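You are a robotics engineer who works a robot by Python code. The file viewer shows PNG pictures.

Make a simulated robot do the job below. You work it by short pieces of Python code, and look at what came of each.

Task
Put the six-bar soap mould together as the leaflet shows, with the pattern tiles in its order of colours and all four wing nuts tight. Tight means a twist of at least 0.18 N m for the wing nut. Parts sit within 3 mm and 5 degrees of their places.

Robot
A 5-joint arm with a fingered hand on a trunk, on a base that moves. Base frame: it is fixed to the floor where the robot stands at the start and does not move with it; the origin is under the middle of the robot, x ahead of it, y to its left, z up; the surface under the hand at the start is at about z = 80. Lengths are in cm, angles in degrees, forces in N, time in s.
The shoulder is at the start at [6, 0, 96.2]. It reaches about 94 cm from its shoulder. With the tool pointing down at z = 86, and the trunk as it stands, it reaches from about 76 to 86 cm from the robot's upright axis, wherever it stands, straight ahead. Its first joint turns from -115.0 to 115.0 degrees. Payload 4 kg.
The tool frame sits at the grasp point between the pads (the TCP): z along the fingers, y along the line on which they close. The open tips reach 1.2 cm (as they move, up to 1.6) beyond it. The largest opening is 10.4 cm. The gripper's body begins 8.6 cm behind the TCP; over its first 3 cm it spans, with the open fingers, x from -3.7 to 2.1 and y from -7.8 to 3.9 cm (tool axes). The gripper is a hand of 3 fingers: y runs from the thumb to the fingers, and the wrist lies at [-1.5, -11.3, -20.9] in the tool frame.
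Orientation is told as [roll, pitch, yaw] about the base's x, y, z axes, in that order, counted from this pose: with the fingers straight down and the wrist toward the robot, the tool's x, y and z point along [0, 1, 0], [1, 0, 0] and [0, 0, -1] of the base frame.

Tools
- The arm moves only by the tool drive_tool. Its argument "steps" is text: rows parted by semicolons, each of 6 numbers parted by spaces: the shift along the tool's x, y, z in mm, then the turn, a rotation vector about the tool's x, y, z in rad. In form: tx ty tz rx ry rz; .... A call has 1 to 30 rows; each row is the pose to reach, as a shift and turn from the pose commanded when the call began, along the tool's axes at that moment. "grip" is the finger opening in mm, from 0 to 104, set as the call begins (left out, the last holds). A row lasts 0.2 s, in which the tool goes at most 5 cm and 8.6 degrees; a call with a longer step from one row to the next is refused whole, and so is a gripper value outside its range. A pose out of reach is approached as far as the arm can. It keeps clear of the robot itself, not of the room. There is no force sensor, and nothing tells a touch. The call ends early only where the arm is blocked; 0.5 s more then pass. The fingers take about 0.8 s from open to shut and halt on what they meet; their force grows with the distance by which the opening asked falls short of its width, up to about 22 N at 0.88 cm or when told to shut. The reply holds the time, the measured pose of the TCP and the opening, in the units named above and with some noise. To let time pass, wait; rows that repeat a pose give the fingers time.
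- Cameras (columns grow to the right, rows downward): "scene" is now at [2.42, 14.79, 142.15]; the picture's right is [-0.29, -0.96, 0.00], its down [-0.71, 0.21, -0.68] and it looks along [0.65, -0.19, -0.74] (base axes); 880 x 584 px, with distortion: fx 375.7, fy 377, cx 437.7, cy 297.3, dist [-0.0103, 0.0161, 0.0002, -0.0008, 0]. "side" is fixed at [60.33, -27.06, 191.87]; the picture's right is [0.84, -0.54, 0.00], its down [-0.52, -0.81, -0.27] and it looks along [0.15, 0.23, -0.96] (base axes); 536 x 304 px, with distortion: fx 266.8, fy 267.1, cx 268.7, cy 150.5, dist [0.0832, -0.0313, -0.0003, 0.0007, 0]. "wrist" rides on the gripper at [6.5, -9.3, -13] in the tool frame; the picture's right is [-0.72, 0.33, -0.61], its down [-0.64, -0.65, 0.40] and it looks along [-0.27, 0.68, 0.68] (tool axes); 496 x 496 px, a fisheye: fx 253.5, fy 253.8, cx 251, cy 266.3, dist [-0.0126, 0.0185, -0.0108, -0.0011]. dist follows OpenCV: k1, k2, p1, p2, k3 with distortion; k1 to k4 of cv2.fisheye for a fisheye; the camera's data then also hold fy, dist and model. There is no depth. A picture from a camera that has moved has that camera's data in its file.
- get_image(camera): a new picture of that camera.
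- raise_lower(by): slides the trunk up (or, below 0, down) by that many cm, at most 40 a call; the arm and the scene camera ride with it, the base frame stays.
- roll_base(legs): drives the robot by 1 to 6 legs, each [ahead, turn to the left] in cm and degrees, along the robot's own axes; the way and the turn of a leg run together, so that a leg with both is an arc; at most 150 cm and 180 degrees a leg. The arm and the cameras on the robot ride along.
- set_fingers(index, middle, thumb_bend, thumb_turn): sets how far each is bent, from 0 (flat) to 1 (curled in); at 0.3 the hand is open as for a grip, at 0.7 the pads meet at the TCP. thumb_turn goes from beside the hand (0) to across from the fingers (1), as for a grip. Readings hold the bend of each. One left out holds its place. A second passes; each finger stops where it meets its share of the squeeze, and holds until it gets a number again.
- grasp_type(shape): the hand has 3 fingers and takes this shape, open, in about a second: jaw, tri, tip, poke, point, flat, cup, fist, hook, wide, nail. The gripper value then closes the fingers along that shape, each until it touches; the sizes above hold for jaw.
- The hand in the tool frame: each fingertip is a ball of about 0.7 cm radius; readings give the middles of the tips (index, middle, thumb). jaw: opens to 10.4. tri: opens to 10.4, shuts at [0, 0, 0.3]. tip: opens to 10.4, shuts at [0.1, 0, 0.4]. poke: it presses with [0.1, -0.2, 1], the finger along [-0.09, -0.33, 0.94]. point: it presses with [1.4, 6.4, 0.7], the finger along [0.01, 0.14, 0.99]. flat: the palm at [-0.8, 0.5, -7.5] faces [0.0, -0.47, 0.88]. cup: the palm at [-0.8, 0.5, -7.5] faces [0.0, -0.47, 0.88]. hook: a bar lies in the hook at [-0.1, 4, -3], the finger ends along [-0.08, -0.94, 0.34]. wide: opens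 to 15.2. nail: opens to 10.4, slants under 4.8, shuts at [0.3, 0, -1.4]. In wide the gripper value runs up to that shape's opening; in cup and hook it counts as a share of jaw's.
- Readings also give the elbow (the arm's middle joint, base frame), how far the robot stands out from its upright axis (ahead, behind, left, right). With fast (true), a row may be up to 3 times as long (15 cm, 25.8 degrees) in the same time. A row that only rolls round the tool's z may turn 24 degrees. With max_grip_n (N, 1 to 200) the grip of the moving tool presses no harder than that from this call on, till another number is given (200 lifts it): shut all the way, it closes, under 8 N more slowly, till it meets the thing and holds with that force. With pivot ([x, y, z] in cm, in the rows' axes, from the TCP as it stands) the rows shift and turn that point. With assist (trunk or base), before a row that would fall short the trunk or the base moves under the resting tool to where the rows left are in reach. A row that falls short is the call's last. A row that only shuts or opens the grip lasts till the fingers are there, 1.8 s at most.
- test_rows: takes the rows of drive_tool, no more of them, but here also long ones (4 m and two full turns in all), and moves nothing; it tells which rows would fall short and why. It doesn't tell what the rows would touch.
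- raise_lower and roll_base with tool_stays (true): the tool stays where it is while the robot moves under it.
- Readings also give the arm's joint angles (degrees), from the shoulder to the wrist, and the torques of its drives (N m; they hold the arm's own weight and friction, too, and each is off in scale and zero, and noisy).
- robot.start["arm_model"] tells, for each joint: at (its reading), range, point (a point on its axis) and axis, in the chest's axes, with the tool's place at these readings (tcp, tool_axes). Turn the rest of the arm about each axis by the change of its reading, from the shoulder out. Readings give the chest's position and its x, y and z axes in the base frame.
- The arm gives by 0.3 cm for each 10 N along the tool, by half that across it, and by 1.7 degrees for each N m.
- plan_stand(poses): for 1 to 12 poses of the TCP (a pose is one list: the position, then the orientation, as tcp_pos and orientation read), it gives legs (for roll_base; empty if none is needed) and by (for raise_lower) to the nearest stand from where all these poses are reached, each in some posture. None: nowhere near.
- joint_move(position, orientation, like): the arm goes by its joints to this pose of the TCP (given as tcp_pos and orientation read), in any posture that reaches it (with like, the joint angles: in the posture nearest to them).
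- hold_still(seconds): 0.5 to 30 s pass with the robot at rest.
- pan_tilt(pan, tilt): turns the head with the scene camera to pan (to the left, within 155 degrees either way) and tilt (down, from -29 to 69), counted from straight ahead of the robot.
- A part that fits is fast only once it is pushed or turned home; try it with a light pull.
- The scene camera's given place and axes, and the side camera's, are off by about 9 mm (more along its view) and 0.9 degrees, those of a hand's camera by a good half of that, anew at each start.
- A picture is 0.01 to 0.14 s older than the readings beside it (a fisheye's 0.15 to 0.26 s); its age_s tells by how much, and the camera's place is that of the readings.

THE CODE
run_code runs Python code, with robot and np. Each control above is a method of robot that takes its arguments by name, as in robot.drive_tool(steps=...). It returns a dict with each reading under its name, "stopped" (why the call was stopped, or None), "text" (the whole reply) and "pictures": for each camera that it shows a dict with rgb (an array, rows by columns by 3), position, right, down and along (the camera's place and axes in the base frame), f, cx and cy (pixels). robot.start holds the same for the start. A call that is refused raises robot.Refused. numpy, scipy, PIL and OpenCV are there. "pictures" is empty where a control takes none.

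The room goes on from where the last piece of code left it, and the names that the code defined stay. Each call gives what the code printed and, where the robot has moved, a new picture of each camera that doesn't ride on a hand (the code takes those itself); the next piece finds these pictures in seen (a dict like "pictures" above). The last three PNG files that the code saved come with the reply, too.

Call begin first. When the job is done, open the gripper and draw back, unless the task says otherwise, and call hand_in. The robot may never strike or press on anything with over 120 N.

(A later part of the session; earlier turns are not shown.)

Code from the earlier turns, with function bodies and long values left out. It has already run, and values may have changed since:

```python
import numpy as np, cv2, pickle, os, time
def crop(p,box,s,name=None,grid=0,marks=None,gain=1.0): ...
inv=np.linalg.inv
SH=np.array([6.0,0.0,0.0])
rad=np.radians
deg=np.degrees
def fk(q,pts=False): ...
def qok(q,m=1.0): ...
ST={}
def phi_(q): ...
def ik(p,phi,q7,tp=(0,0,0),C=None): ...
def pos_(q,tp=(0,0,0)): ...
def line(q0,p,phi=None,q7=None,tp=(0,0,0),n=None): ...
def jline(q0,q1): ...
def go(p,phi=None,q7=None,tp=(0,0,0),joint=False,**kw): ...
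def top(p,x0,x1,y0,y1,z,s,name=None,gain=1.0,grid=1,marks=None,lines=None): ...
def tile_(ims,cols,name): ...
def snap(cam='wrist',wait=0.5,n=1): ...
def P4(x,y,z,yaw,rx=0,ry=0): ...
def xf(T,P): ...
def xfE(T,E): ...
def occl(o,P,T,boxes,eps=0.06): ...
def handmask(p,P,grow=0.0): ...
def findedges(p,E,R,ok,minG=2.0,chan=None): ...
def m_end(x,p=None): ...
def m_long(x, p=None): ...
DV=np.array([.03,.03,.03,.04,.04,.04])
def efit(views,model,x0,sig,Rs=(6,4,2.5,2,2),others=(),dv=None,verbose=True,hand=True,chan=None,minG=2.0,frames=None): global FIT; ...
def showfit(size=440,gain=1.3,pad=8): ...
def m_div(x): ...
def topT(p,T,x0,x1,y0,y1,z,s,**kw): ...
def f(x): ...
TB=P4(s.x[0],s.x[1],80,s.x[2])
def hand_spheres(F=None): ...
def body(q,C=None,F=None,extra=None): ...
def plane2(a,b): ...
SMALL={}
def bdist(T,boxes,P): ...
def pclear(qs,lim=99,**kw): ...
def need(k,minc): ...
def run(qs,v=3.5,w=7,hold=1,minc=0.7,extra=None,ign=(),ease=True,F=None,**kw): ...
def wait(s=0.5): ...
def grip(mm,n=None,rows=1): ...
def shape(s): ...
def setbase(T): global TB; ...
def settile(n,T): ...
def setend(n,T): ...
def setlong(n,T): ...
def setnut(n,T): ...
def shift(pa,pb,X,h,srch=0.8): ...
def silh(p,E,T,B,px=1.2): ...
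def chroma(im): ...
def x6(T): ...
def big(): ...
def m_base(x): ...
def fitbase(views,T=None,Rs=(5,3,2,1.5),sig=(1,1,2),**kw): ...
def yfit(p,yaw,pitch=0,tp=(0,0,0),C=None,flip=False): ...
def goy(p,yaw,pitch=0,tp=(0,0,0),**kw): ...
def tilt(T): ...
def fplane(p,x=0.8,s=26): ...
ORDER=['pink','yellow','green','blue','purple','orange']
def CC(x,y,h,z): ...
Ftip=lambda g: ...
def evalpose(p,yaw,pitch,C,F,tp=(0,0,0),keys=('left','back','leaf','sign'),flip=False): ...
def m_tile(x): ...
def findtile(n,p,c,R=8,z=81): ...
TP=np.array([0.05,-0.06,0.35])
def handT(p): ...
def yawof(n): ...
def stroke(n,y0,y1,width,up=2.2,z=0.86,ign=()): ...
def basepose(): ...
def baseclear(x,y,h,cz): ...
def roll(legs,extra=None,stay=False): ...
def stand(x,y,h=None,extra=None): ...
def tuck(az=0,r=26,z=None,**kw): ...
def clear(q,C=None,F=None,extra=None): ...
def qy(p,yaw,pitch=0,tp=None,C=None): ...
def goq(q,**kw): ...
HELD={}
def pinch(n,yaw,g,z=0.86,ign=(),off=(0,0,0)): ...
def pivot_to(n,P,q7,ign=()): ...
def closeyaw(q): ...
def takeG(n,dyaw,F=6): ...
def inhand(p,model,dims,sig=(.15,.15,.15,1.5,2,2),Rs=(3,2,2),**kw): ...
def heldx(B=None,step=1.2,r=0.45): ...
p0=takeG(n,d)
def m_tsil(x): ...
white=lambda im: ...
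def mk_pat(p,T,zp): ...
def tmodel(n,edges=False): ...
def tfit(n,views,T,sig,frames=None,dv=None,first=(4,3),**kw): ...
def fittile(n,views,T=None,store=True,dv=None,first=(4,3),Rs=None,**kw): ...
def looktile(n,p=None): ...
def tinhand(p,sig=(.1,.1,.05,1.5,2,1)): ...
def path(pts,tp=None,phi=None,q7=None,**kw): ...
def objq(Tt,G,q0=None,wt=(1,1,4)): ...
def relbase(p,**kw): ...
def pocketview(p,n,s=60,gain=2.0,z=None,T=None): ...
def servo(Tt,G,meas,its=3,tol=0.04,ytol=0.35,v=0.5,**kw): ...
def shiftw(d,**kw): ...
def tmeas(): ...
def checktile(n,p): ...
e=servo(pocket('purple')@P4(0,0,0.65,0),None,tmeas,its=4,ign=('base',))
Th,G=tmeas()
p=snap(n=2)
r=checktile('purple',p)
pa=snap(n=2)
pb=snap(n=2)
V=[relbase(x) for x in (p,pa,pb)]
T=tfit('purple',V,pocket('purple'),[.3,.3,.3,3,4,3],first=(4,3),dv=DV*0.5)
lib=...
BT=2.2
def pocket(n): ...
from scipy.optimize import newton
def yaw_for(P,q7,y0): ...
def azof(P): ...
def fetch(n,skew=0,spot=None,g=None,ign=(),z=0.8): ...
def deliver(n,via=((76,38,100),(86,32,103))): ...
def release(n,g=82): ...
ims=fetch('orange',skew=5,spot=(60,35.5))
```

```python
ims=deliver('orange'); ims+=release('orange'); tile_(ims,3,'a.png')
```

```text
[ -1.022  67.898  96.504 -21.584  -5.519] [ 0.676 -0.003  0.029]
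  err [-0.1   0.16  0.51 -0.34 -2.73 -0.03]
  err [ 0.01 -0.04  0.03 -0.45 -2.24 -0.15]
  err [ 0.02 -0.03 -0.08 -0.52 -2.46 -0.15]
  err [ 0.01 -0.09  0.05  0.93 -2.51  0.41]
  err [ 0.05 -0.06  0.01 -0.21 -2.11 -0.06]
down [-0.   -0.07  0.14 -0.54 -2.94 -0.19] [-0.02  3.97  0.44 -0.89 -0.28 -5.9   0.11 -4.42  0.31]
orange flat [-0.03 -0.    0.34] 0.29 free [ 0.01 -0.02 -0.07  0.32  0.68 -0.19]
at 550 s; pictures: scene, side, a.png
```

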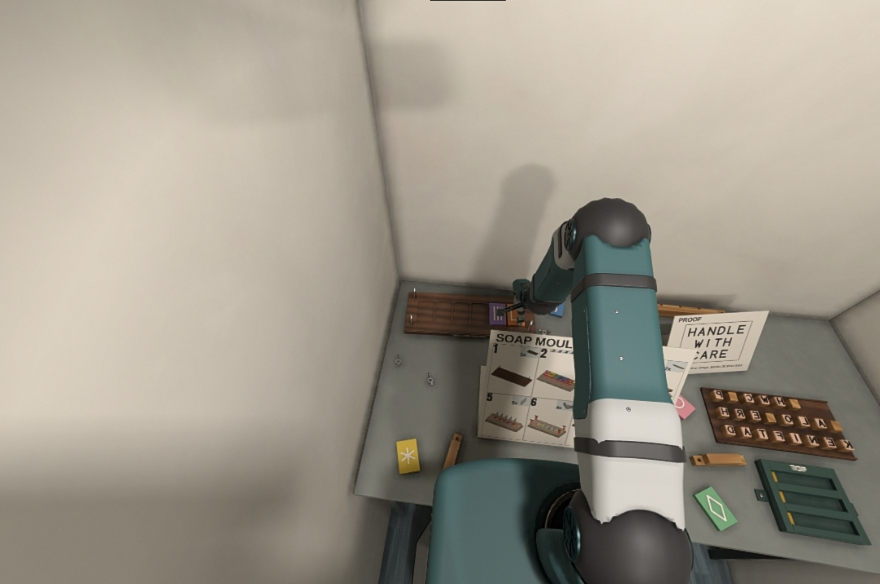

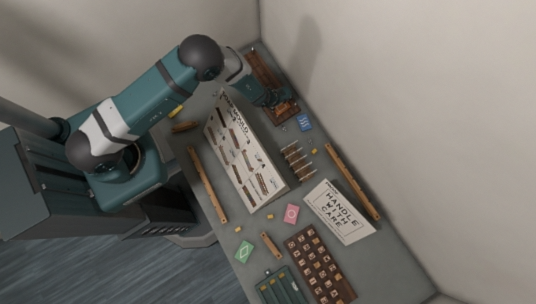

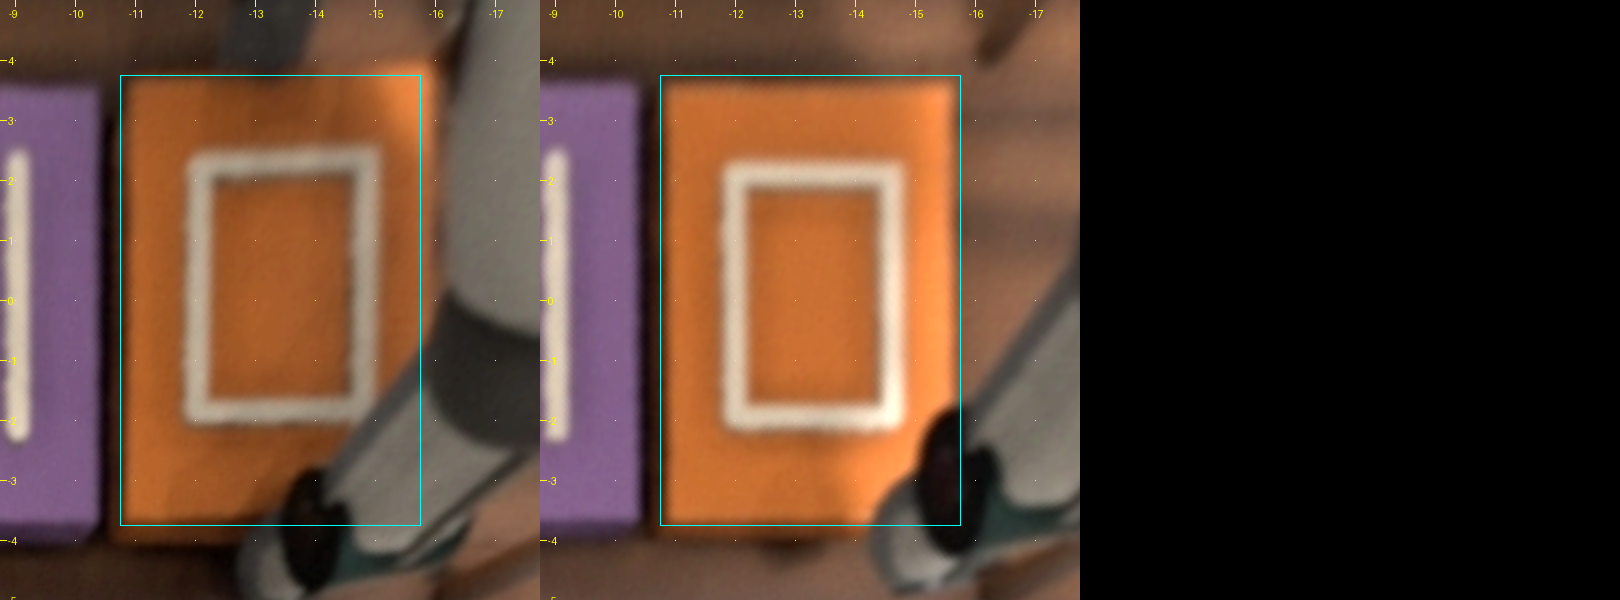

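```python
lib=r'''
def stroke(n,y0,y1,width,spot=None,up=2.4,z=0.8,ign=()):
    c=SMALL[n][0][:3,3].copy(); a0=yawof(n); g=width*10+10; c1=c.copy() if spot is None else np.r_[spot,80]
    grip(g); goy(c+[0,0,up+0.8],y0,0,TP,ign=(n,)+ign); goy(c+[0,0,z],y0,0,TP,v=0.8,ign=(n,)+ign)
    grip(0,3); wait(0.6); gap=np.linalg.norm(ST['F'][0]-ST['F'][2])
    goy(c1+[0,0,z],y1,0,TP,w=3,v=1.2,ign=(n,)+ign); gap2=np.linalg.norm(ST['F'][0]-ST['F'][2])
    grip(g,rows=3); go(c1+[0,0,up+0.8],tp=TP,v=1,ign=(n,)+ign); p=snap()
    print('tips apart',round(gap,2),round(gap2,2)); settile(n,P4(c1[0],c1[1],80,a0+y1-y0))
    T=looktile(n,p); d=(x6(T)[3]-(a0+y1-y0)+90)%180-90; settile(n,P4(*T[:3,3],a0+y1-y0+d))
def back_to_stage(P=(62,37,88),yaw=30):
    shiftw([0,0,8],v=2,ign=('base',)); path([[86,30,103],[76,37,101],[70,38,98]],phi=146,q7=10); goq(qy(P,yaw))
'''
open('lib9.py','a').write(lib); exec(lib)
back_to_stage((56,38,86),35); looktile('yellow'); print(qy([50.1,39.2,80.8],32),pclear([qy([50.1,39.2,80.8],32)],lim=4))
stroke('yellow',32,43,7.3/np.cos(rad(17)),spot=(60,36.5))
ims=fetch('yellow'); tile_(ims,3,'a.png')
```

```text
fit [50.142 39.161 80.    14.656  0.     0.     7.3    4.8    0.9  ] sd [0.01 0.01 0.14] n [118] med 0.33
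[-54.681  77.674 133.462 -71.885  28.959] {'table': -0.03, 'self': -0.12, 'yellow': 0.29, 'endA': 3.62}
Traceback (most recent call last):
  File "code62", line 16, in <module>
    stroke('yellow',32,43,7.3/np.cos(rad(17)),spot=(60,36.5))
    ~~~~~~^^^^^^^^^^^^^^^^^^^^^^^^^^^^^^^^^^^^^^^^^^^^^^^^^^^
AssertionError: ('clearance', {'self': -0.79})
at 558 s; pictures: scene, side
```

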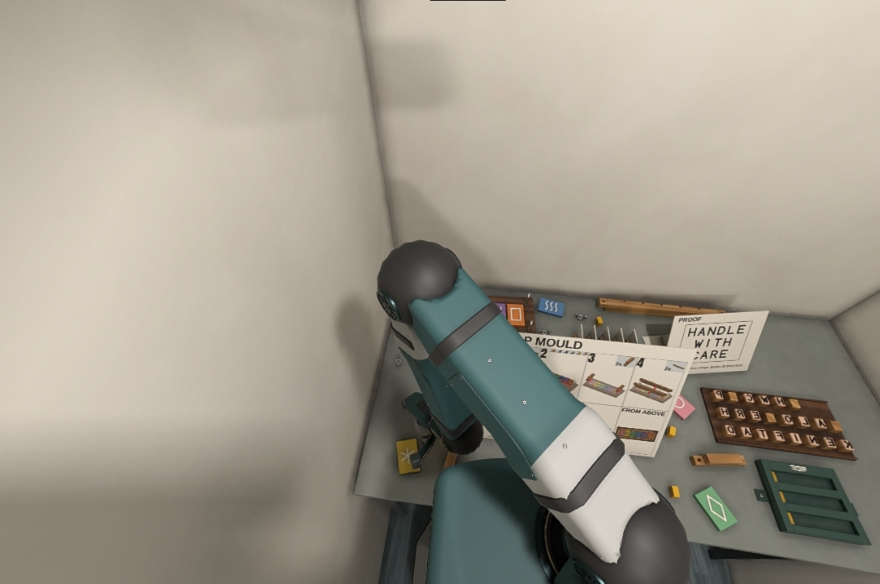

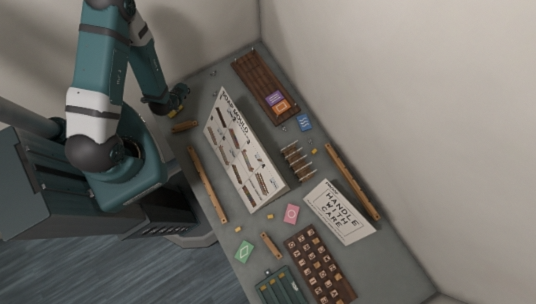

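```python
go([68,37,94],146,10); roll([[-14,0]]); print(basepose())
goq(qy([52,39,87],22)); looktile('yellow')
q7t=qy(pocket('yellow')[:3,3]+[0,0,.8],x6(TB)[3]+4,C=CC(28,11,0,129))[4]; print(q7t)
src=open('lib9.py').read(); src=src[src.index('def fetch'):src.index('def deliver')].replace("ign=(),z=0.8):","ign=(),z=0.8,C=None):").replace("x6(TB)[3]+skew)","x6(TB)[3]+skew,C=C)")
open('lib9.py','a').write(src); exec(src)
ims=fetch('yellow',skew=4,spot=(54,38),C=CC(28,11,0,129)); tile_(ims,3,'a.png')
go([54,36,94],tp=TP,extra=heldx()); roll([[28-basepose()[0],0]],extra=heldx()); print(basepose())
```

```text
[14.27  10.9    0.074]
fit [50.187 39.183 80.    14.307  0.     0.     7.3    4.8    0.9  ] sd [0.01 0.01 0.18] n [111] med 0.37
18.001054561834707
tips apart 8.5
fit [53.99  38.031 80.    17.655  0.     0.     7.3    4.8    0.9  ] sd [0.01 0.01 0.16] n [94] med 0.44
G [-0.141 -0.024  1.203] [-0.04  4.11  0.44 -0.94 -0.22 -5.86 -0.02 -4.27  0.29]
fit [-0.029 -0.007  0.038 -0.323 -2.071  0.491  7.3    4.8    0.9  ] sd [0.03 0.01 0.04 0.14 0.42 0.35] n [99] med 0.33
[27.52  11.01   0.189]
at 578 s; pictures: scene, side, a.png
```

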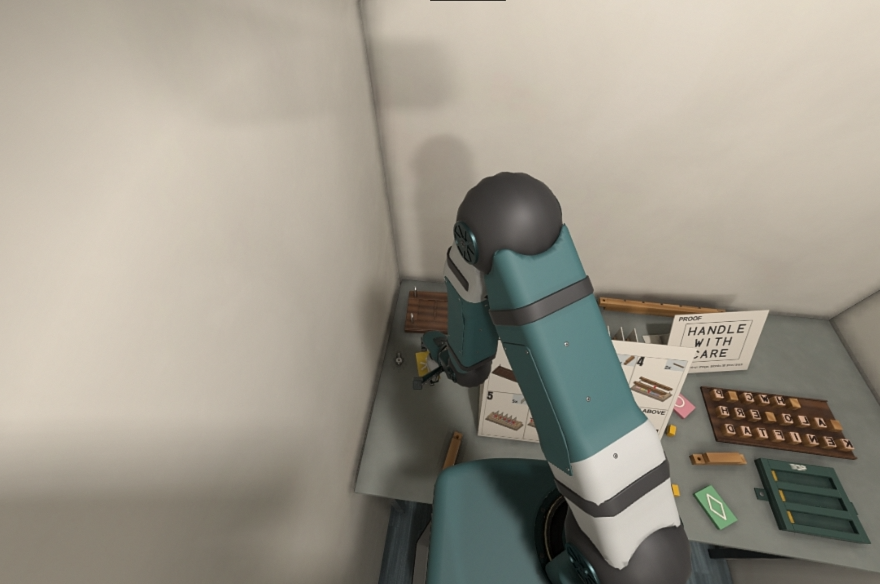

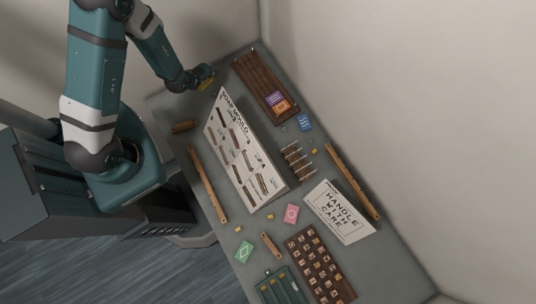

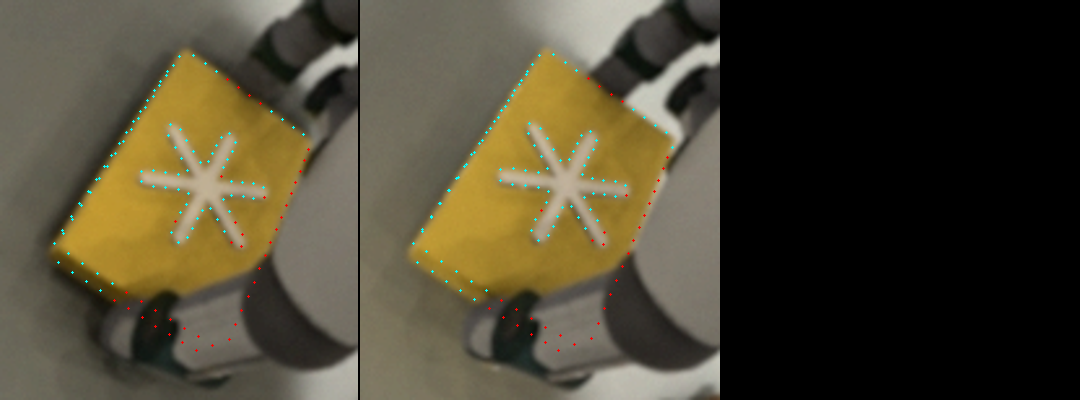

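```python
ims=deliver('yellow',via=((78,38,101),)); ims+=release('yellow'); tile_(ims,3,'a.png')
```

```text
[-19.507  71.243  88.496 -18.246  18.819] [0.323 0.106 0.016]
  err [-0.05 -0.08  0.48 -0.04 -2.18 -0.28]
  err [-0.04  0.02  0.08 -0.02 -2.35 -0.66]
  err [ 0.19  0.06 -0.04  0.07 -2.43 -0.7 ]
  err [ 0.01  0.    0.03 -0.46 -1.92 -0.69]
  err [ 0.   -0.02 -0.    0.14 -2.19 -0.74]
down [-0.06 -0.    0.14  0.09 -2.46 -0.64] [-0.04  4.11  0.44 -0.94 -0.22 -5.86  0.17 -4.36  0.34]
yellow flat [-0.05 -0.01  0.07] 0.27 free [ 0.   -0.02 -0.09 -0.01 -0.92 -0.86]
at 594 s; pictures: scene, side, a.png
```

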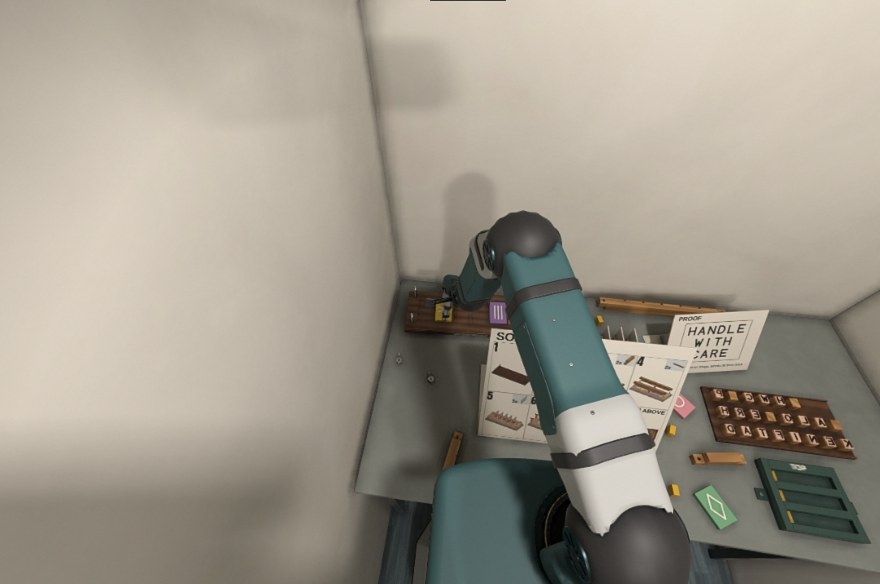

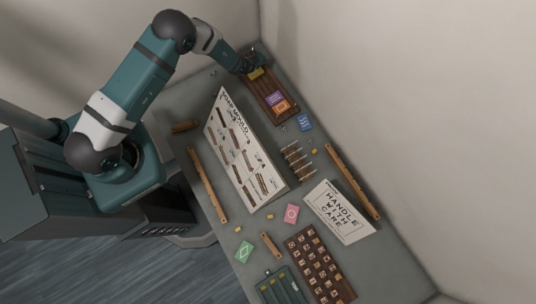

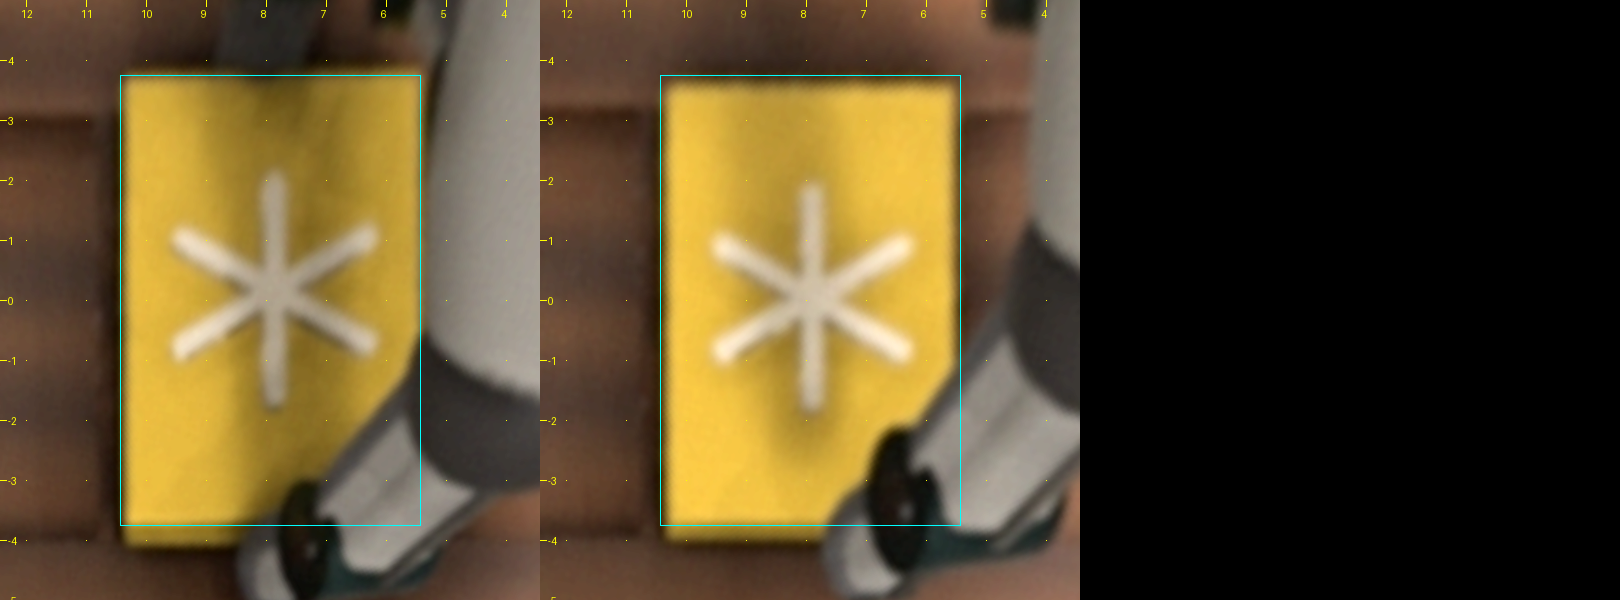

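```python
shiftw([0,0,10],v=2,ign=('base',)); go([92,20,100],150,5,tp=TP); go([92,-6,96],165,0,tp=TP); p=snap(n=2)
looktile('blue',p); top(p,80,104,-16,12,80.8,36,'a.png',gain=1.5,grid=2)
grip(104); print(ST['F']); tip=ST['F'][0].copy()
Tb_=SMALL['blue'][0]; ax=Tb_[:3,1]*np.sign(Tb_[0,1]); Pf=Tb_[:3,3]+ax*(2.4+0.85)+[0,0,0.8]; print(Pf)
for yw in (0,4,8):
    for pt in (0,3): q=qy(Pf,yw,pt,tip); print(yw,pt,pclear([q],lim=2),pclear([qy(Pf-[2.7,0,0],yw,pt,tip)],lim=2))
```

```text
fit [96.205  2.096 80.    76.21   0.     0.     7.3    4.8    0.9  ] sd [0.01 0.01 0.2 ] n [142] med 0.22
[[ 0.06  5.82  0.19]
 [-0.91 -0.45 -4.67]
 [ 0.06 -6.06  0.2 ]]
[99.361  1.321 80.8  ]
0 0 {'back': 1.35, 'table': 0.08, 'blue': 0.16, 'nut3': 0.47} {'table': 0.08, 'leaf': 1.7, 'blue': -0.81, 'nut3': 1.76}
0 3 {'back': 1.15, 'table': 0.09, 'blue': 0.16, 'nut3': 0.67} {'table': 0.09, 'blue': -0.81, 'nut3': 1.8}
4 0 {'back': 1.44, 'table': 0.08, 'blue': 0.16, 'nut3': 1.24} {'table': 0.08, 'leaf': 1.57, 'blue': -0.81}
4 3 {'back': 1.24, 'table': 0.09, 'blue': 0.16, 'nut3': 1.37} {'table': 0.09, 'blue': -0.81}
8 0 {'back': 1.53, 'table': 0.08, 'blue': 0.16, 'nut3': 1.87} {'table': 0.08, 'leaf': 1.35, 'blue': -0.81}
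8 3 {'back': 1.35, 'table': 0.09, 'blue': 0.16} {'table': 0.09, 'blue': -0.81}
at 606 s; pictures: scene, side, a.png
```

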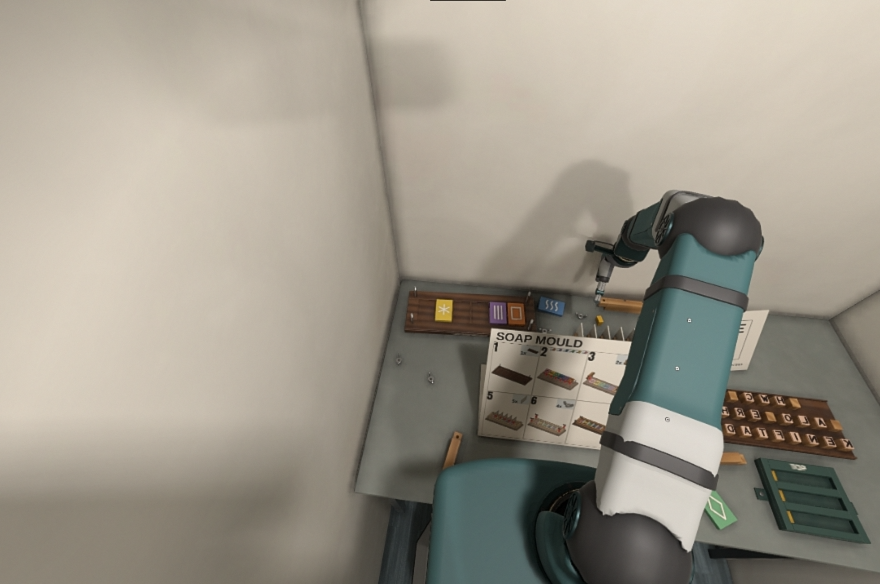

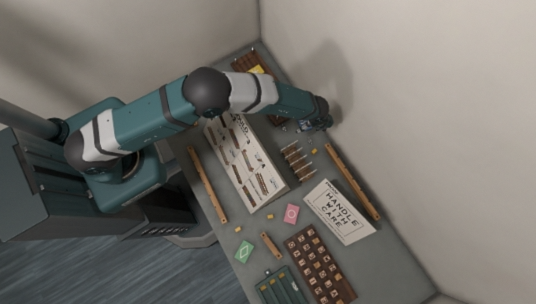

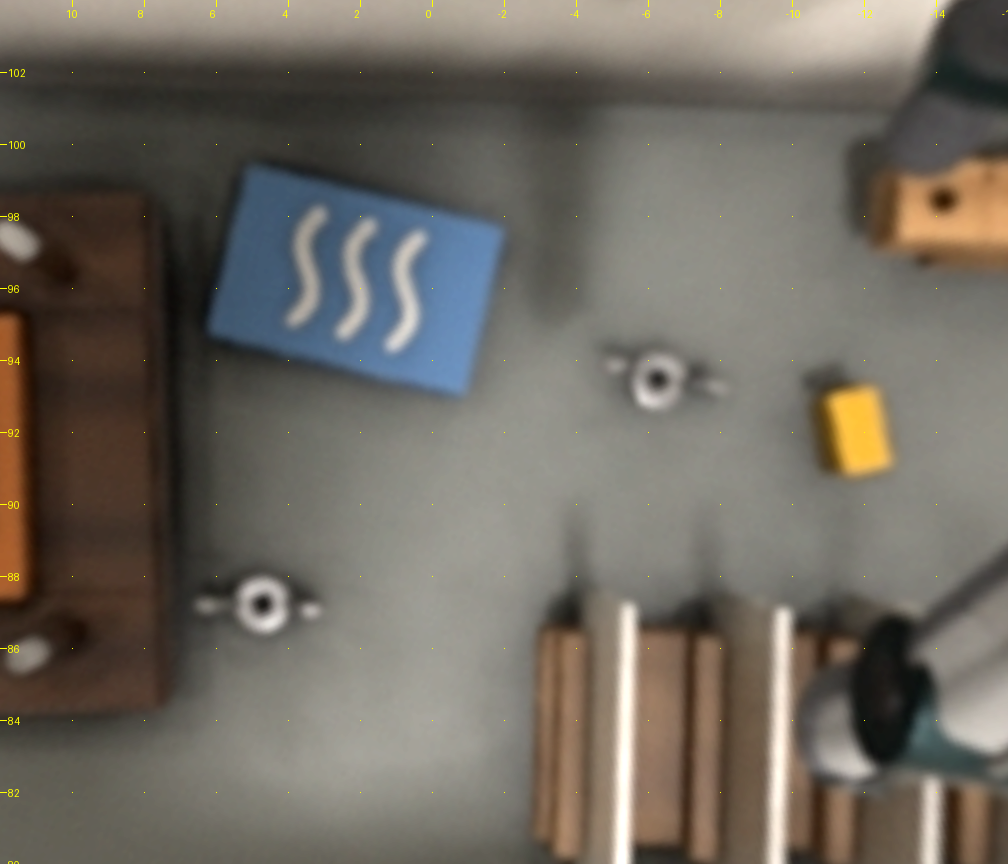

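```python
Pf=np.array([99.6,2.0,80.8])
goq(qy(Pf+[-1,0,9],8,1,tip)); goy(Pf+[0,0,3],8,1,tip,v=1.5); goy(Pf,8,1,tip,v=0.6); p=snap()
goy(Pf-[2.9,0,0],8,1,tip,v=0.5,ign=('blue',)); goy(Pf-[2.4,0,0],8,1,tip,v=0.5,ign=('blue',)); goy(Pf+[-2.4,0,4],8,1,tip,v=1,ign=('blue',))
p1=snap(); looktile('blue',p1); tile_([crop(x,(100,160,380,480),2,gain=1.5) for x in (p,p1)],2,'a.png')
grip(58); c=SMALL['blue'][0][:3,3]; print(pclear([qy(c+[0,0,.8],yawof('blue')-90)],lim=2))
```

```text
fit [93.353  2.007 80.    79.665  0.     0.     7.3    4.8    0.9  ] sd [0.01 0.01 0.17] n [153] med 0.36
{'table': 0.06, 'blue': 0.31, 'nut3': 1.23}
at 621 s; pictures: scene, side, a.png
```

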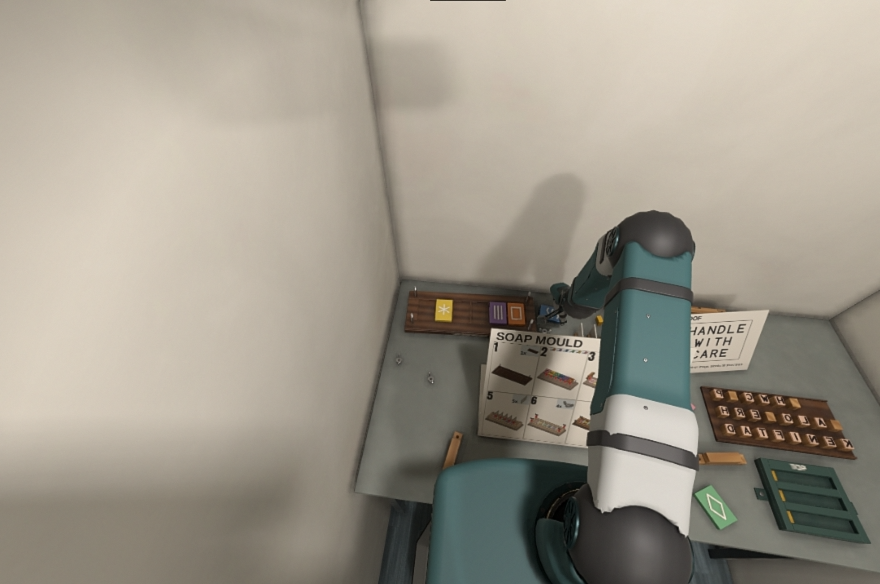

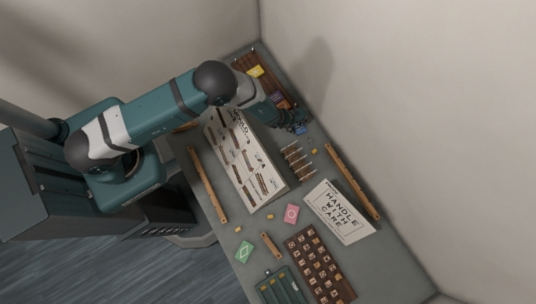

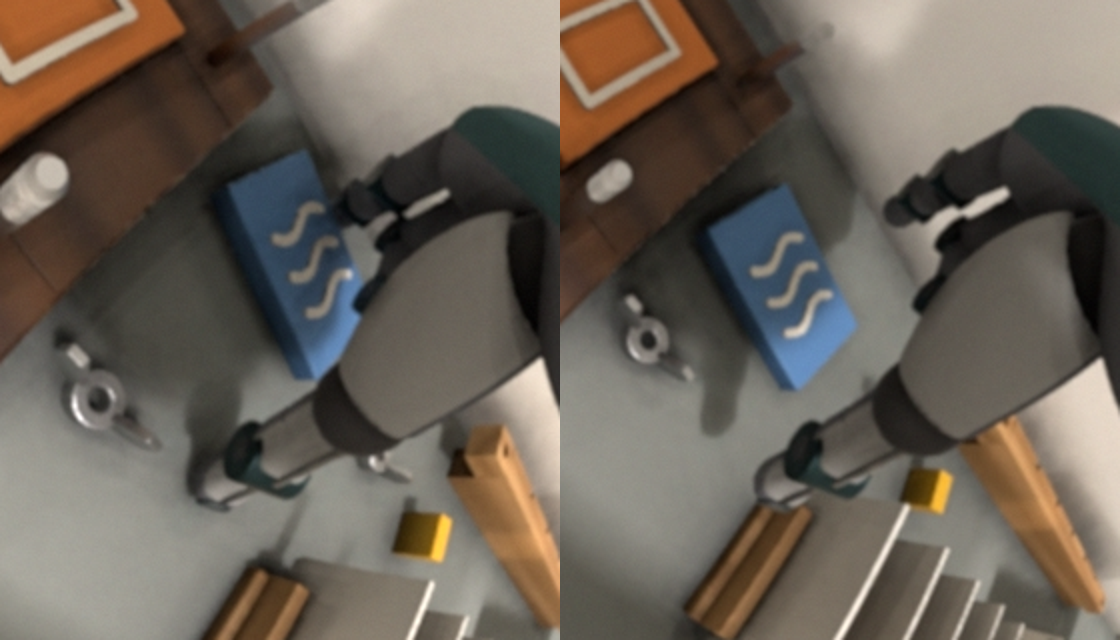

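```python
lib=r'''
def lift_short(n,skew=0,ign=(),up=5):
    a=yawof(n); az=azof(SMALL[n][0][:3,3]); y=az+((a+90-az+90)%180-90)
    P=pinch(n,y+skew,48/np.cos(rad(skew))+9,z=0.8,ign=ign); grip(0,6); p=snap(); T=fittile(n,[p],store=False)
    HELD.update(n=n,G=inv(handT(p))@T,G0=inv(handT(p))@T,B=None); del SMALL[n]
    shiftw([0,0,up],v=0.8,ign=ign); p=snap(); tinhand(p); return showfit(400,pad=20,gain=2.)
def setdown(spot,dl):
    """lower held tile at spot, pivot closing line to azimuth+dl, release"""
    n=HELD['n']; P=np.r_[spot,80.8]; ex=heldx()
    go(P+[0,0,2.5],tp=TP,extra=ex); go(P,tp=TP,v=0.5); grip(0,3); y0=closeyaw(ST['qc']); T=ST['Tc']@HELD['G']; y1=azof(P)+dl
    goy(P,y1,0,TP,w=3); g=np.linalg.norm(ST['F'][0]-ST['F'][2])*10-2; grip(g,rows=3); HELD.clear(); go(P+[0,0,3],tp=TP,v=1)
    a=x6(T)[3]+y1-y0; settile(n,P4(spot[0],spot[1],80,a)); T=looktile(n); settile(n,P4(*T[:3,3],a+(x6(T)[3]-a+90)%180-90))
def norm_yaw(n,ref):
    T=SMALL[n][0]; settile(n,P4(*T[:3,3],ref+(yawof(n)-ref+90)%180-90)); return yawof(n)-ref
'''
open('lib9.py','a').write(lib); exec(lib)
ims=lift_short('blue'); ex=heldx()
path([[91,3,96],[88,15,104],[84,32,103],[76,38,101],[68,38,96],[60,36.5,87]],extra=ex)
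setdown((60,36.5),32); az=azof([60,36.5]); d=norm_yaw('blue',az); print('delta long',d)
stroke('blue',az+d+90-21,az+32,4.8/np.cos(rad(21))); d=norm_yaw('blue',az); print('delta long',d)
tile_(ims+showfit(400,pad=20,gain=2.),2,'a.png')
```

```text
tips apart 5.95
fit [93.429  1.972 80.    79.361  0.     0.     7.3    4.8    0.9  ] sd [0.01 0.01 0.22] n [96] med 0.54
fit [ 0.061  0.08   0.031  0.527  0.014 -1.138  7.3    4.8    0.9  ] sd [0.02 0.03 0.04 0.31 0.5  0.46] n [90] med 0.48
fit [ 60.071  36.316  80.    -14.767   0.      0.      7.3     4.8     0.9  ] sd [0.01 0.01 0.2 ] n [142] med 0.33
delta long -58.65320728804653
tips apart 6.46 6.18
fit [60.182 36.405 80.     2.808  0.     0.     7.3    4.8    0.9  ] sd [0.01 0.01 0.23] n [141] med 0.28
delta long -41.077911522897345
at 658 s; pictures: scene, side, a.png
```

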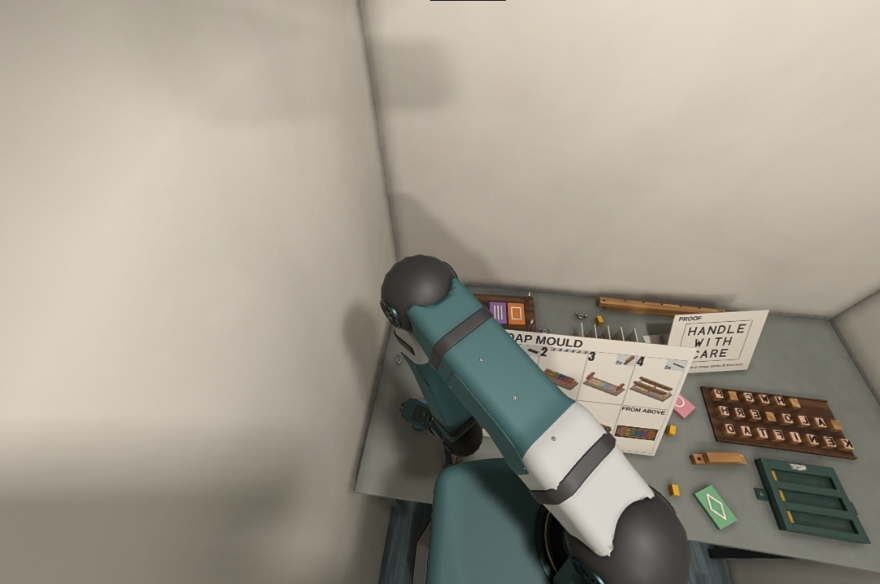

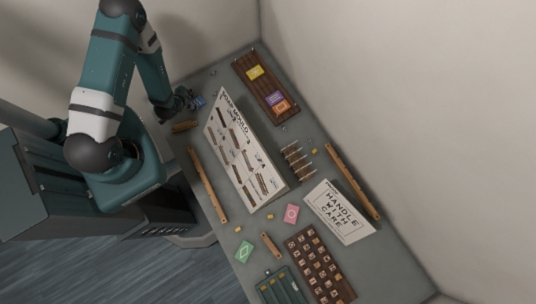

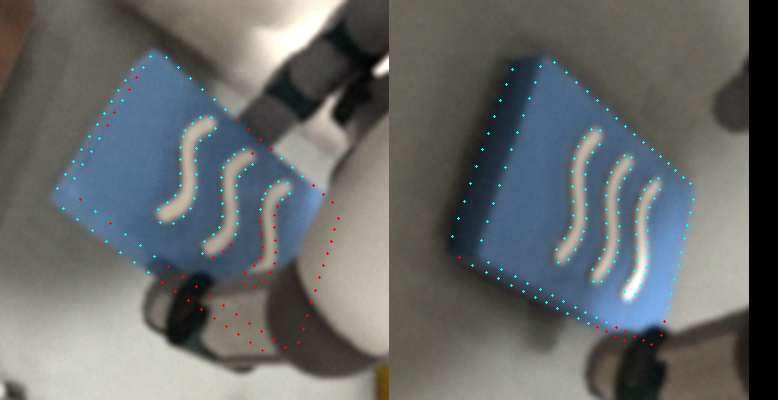

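```python
a=yawof('blue'); stroke('blue',a+13,az-9+13,7.3/np.cos(rad(13))); print(norm_yaw('blue',az))
ims=fetch('blue'); ims=ims[1:]+deliver('blue'); ims+=release('blue'); tile_(ims,3,'a.png')
```

```text
tips apart 8.63 8.52
fit [60.214 36.205 80.    35.371  0.     0.     7.3    4.8    0.9  ] sd [0.01 0.01 0.19] n [133] med 0.37
-8.515609541194827
tips apart 8.42
fit [60.239 36.23  80.    31.156  0.     0.     7.3    4.8    0.9  ] sd [0.01 0.01 0.24] n [106] med 0.45
G [-0.084 -0.032  1.099] [ 0.01  4.05  0.39 -0.89 -0.28 -5.72  0.04 -4.39  0.27]
fit [ 0.006  0.052 -0.001  0.165  2.865  0.26   7.3    4.8    0.9  ] sd [0.03 0.01 0.04 0.19 0.47 0.35] n [113] med 0.38
[-10.122  69.196  94.039 -20.842  10.89 ] [-0.054 -0.008 -0.002]
  err [ 0.05 -0.01  0.59  0.45  2.27 -0.32]
  err [-0.07  0.12 -0.07 -0.34  2.55  0.49]
  err [ 0.05  0.02 -0.09  0.26  1.94  0.41]
  err [-0.01 -0.05  0.06  0.46  2.17  0.43]
  err [-0.01 -0.01 -0.07 -0.15  2.37  0.49]
down [ 0.01 -0.09  0.18 -0.15  2.67  0.29] [ 0.01  4.05  0.39 -0.89 -0.28 -5.72 -0.02 -4.16  0.29]
blue flat [ 0.01 -0.06 -0.45] 0.46 free [ 0.08 -0.09 -0.15 -0.78 -0.83 -1.05]
at 698 s; pictures: scene, side, a.png
```

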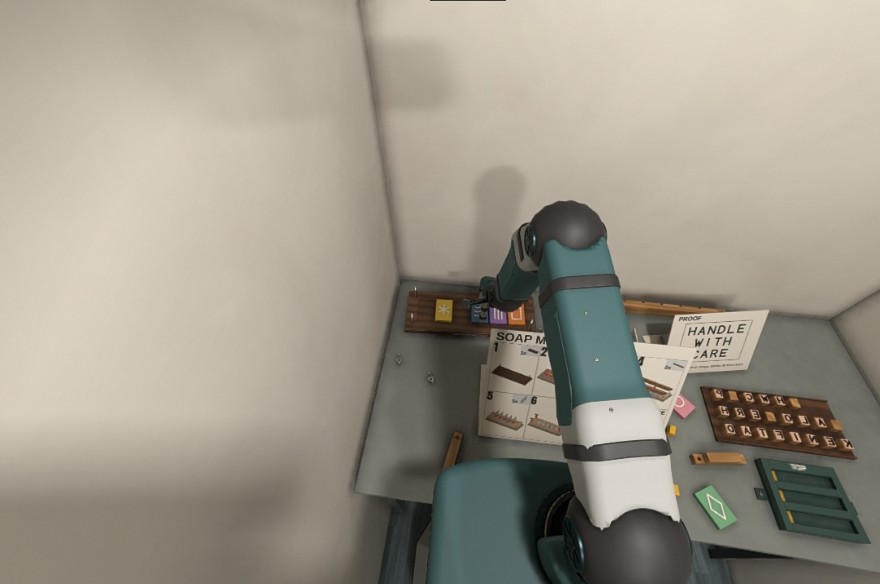

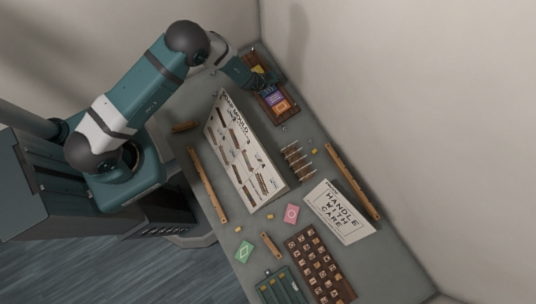

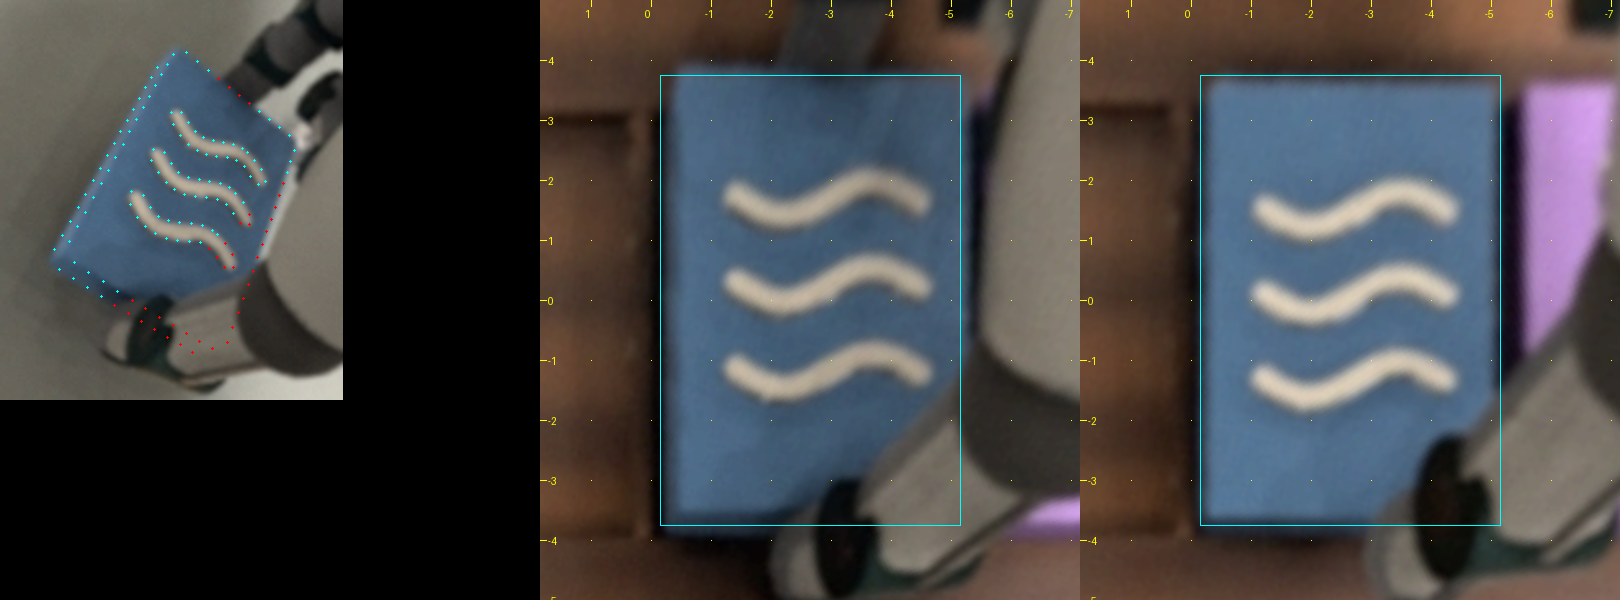

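```python
shiftw([0,0,8],v=2,ign=('base',)); go([88,20,118],150,0,tp=TP); go([68,-32,116],150,0,tp=TP,joint=True); go([60,-36,98],160,0,tp=TP); p=snap(n=2)
looktile('pink',p); looktile('green',p); top(p,38,82,-46,-14,80.9,22,'a.png',gain=1.4,grid=2)
F58=Ftip(58)
for n in ('green','pink'):
    c=SMALL[n][0][:3,3]+[0,0,.8]; az=azof(c); y=az+((yawof(n)+90-az+90)%180-90); print(n,az,y)
    for sk in (-15,0,10): q=qy(c,y+sk); print(sk,q.round(),pclear([q],lim=2.5,F=F58))
c=SMALL['pink'][0][:3,3]+[0,0,.8]
for sk in (-15,-8,8,15):
  for fl in (1,-1):
    a=yfit(c,y+sk+180,0,TP,flip=fl); q=ik(c,a[0],a[1],TP)
    if qok(q): print('flip',sk,q.round(),pclear([q],lim=2.5,F=F58))
```

```text
fit [ 69.362 -27.746  80.     40.576   0.      0.      7.3     4.8     0.9  ] sd [0.01 0.01 0.2 ] n [134] med 0.22
fit [ 45.969 -32.469  80.      2.423   0.      0.      7.3     4.8     0.9  ] sd [0.03 0.02 0.59] n [64] med 0.69
green -74.02968757172968 -87.57720395738588
-15 [ 78.  72. 117. -51.  31.] {'table': 0.04, 'green': 0.38, 'chase': 1.83}
0 [ 77.  70. 116. -44.  13.] {'table': 0.04, 'green': 0.49, 'chase': 1.7}
10 [ 76.  69. 115. -42.   2.] {'table': 0.04, 'green': 0.44, 'chase': 1.87}
pink -47.251695415869726 -49.42350049435992
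-15 [ 50.  72. 103. -33.  18.] {'table': 0.04, 'leaf': -4.37, 'pink': 0.38, 'case': 1.89}
0 [ 49.  71. 102. -30.   1.] {'table': 0.04, 'leaf': -5.48, 'pink': 0.5}
10 [ 48.  71. 102. -30. -11.] {'table': 0.04, 'leaf': -5.04, 'pink': 0.45, 'q2': 2.49}
Traceback (most recent call last):
  File "code69", line 11, in <module>
    a=yfit(c,y+sk+180,0,TP,flip=fl); q=ik(c,a[0],a[1],TP)
AssertionError: ('no fit', array([215.321, 205.006]))
at 709 s; pictures: scene, side, a.png
```

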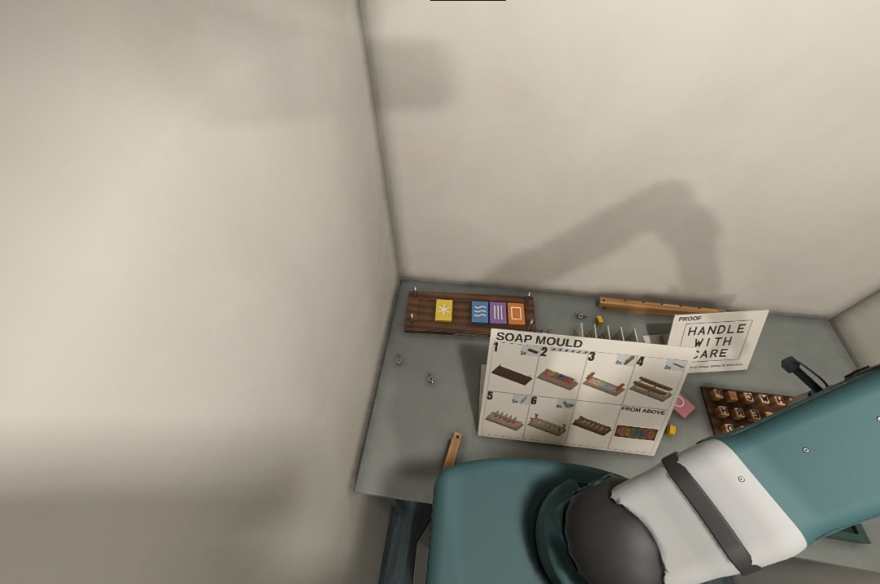

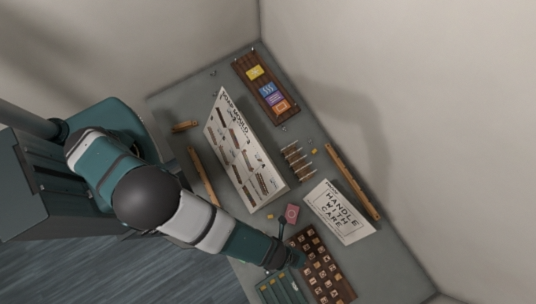

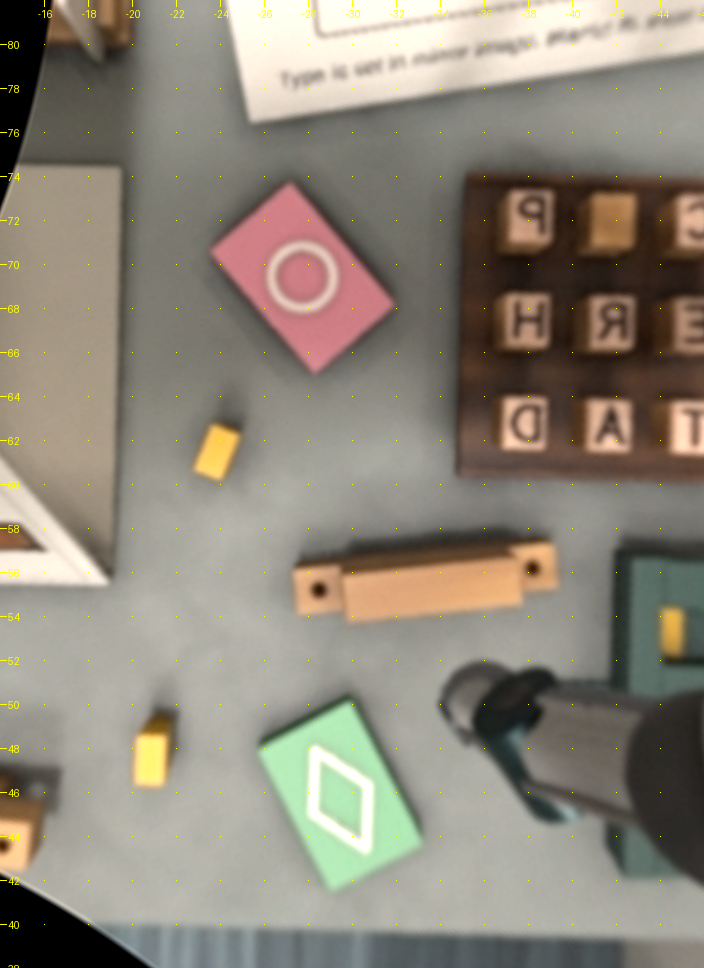

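```python
fittile('green',[p],P4(45.86,-29.62,80,27.4))
lib=r'''
def looktile(n,p=None):
    p=snap() if p is None else p; T0=SMALL[n][0]; best=None
    cands=[T0]
    try:
        T,d=findtile(n,p,T0[:3,3],R=6)
        if np.linalg.norm(T[:3,3]-T0[:3,3])<4: cands.append(T)
    except Exception: pass
    for T in cands:
        T=fittile(n,[p],T,store=False,first=(6,4,3),verbose=False); sc=np.median(np.abs(FIT['es'][0]))/len(FIT['es'][0])
        if best is None or sc<best[0]: best=(sc,T)
    return fittile(n,[p],best[1],first=(2,))
'''
open('lib9.py','a').write(lib); exec(lib)
c=SMALL['green'][0][:3,3]; grip(58); goq(qy(c+[0,0,9],-63)); looktile('green')
ims=lift_short('green',up=8); ex=heldx()
P=pos_(ST['qc'],TP); qs=line(ST['qc'],[52,-24,113],tp=TP); qs+=jline(qs[-1],ik([68,39,115],phi_(qs[-1]),qs[-1][4],TP))[1:]; qs+=line(qs[-1],[66,38,96],tp=TP)[1:]; qs+=line(qs[-1],[60,36.5,87],tp=TP)[1:]
print(pclear(qs,lim=4,extra=ex)); run(qs,extra=ex)
setdown((60,36.5),32); az=azof([60,36.5]); d=norm_yaw('green',az); print('delta long',d)
stroke('green',az+d+90-21,az+32,4.8/np.cos(rad(21))); d=norm_yaw('green',az); print('delta long',d)
a=yawof('green'); stroke('green',a+13,az-13+13,7.3/np.cos(rad(13))); print(norm_yaw('green',az))
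tile_(ims+showfit(400,pad=20,gain=2.),2,'a.png')
```

```text
fit [ 45.8   -29.464  80.     27.378   0.      0.      7.3     4.8     0.9  ] sd [0.01 0.01 0.25] n [144] med 0.18
fit [ 45.814 -29.62   80.     27.303   0.      0.      7.3     4.8     0.9  ] sd [0.01 0.01 0.17] n [129] med 0.18
tips apart 5.84
fit [ 45.728 -29.635  80.     26.982   0.      0.      7.3     4.8     0.9  ] sd [0.01 0.01 0.28] n [87] med 0.45
fit [0.011 0.053 0.031 1.214 0.279 0.166 7.3   4.8   0.9  ] sd [0.02 0.03 0.04 0.39 0.4  0.48] n [86] med 0.44
{}
fit [ 60.074  36.498  80.    166.7     0.      0.      7.3     4.8     0.9  ] sd [0.01 0.01 0.22] n [133] med 0.37
delta long -57.186569617726086
tips apart 6.39 6.15
fit [60.128 36.456 80.     1.909  0.     0.     7.3    4.8    0.9  ] sd [0.01 0.01 0.23] n [126] med 0.40
delta long -41.9771273973356
tips apart 8.64 8.63
fit [60.402 36.35  80.    31.803  0.     0.     7.3    4.8    0.9  ] sd [0.01 0.01 0.21] n [121] med 0.36
-12.083798749087773
at 765 s; pictures: scene, side, a.png
```

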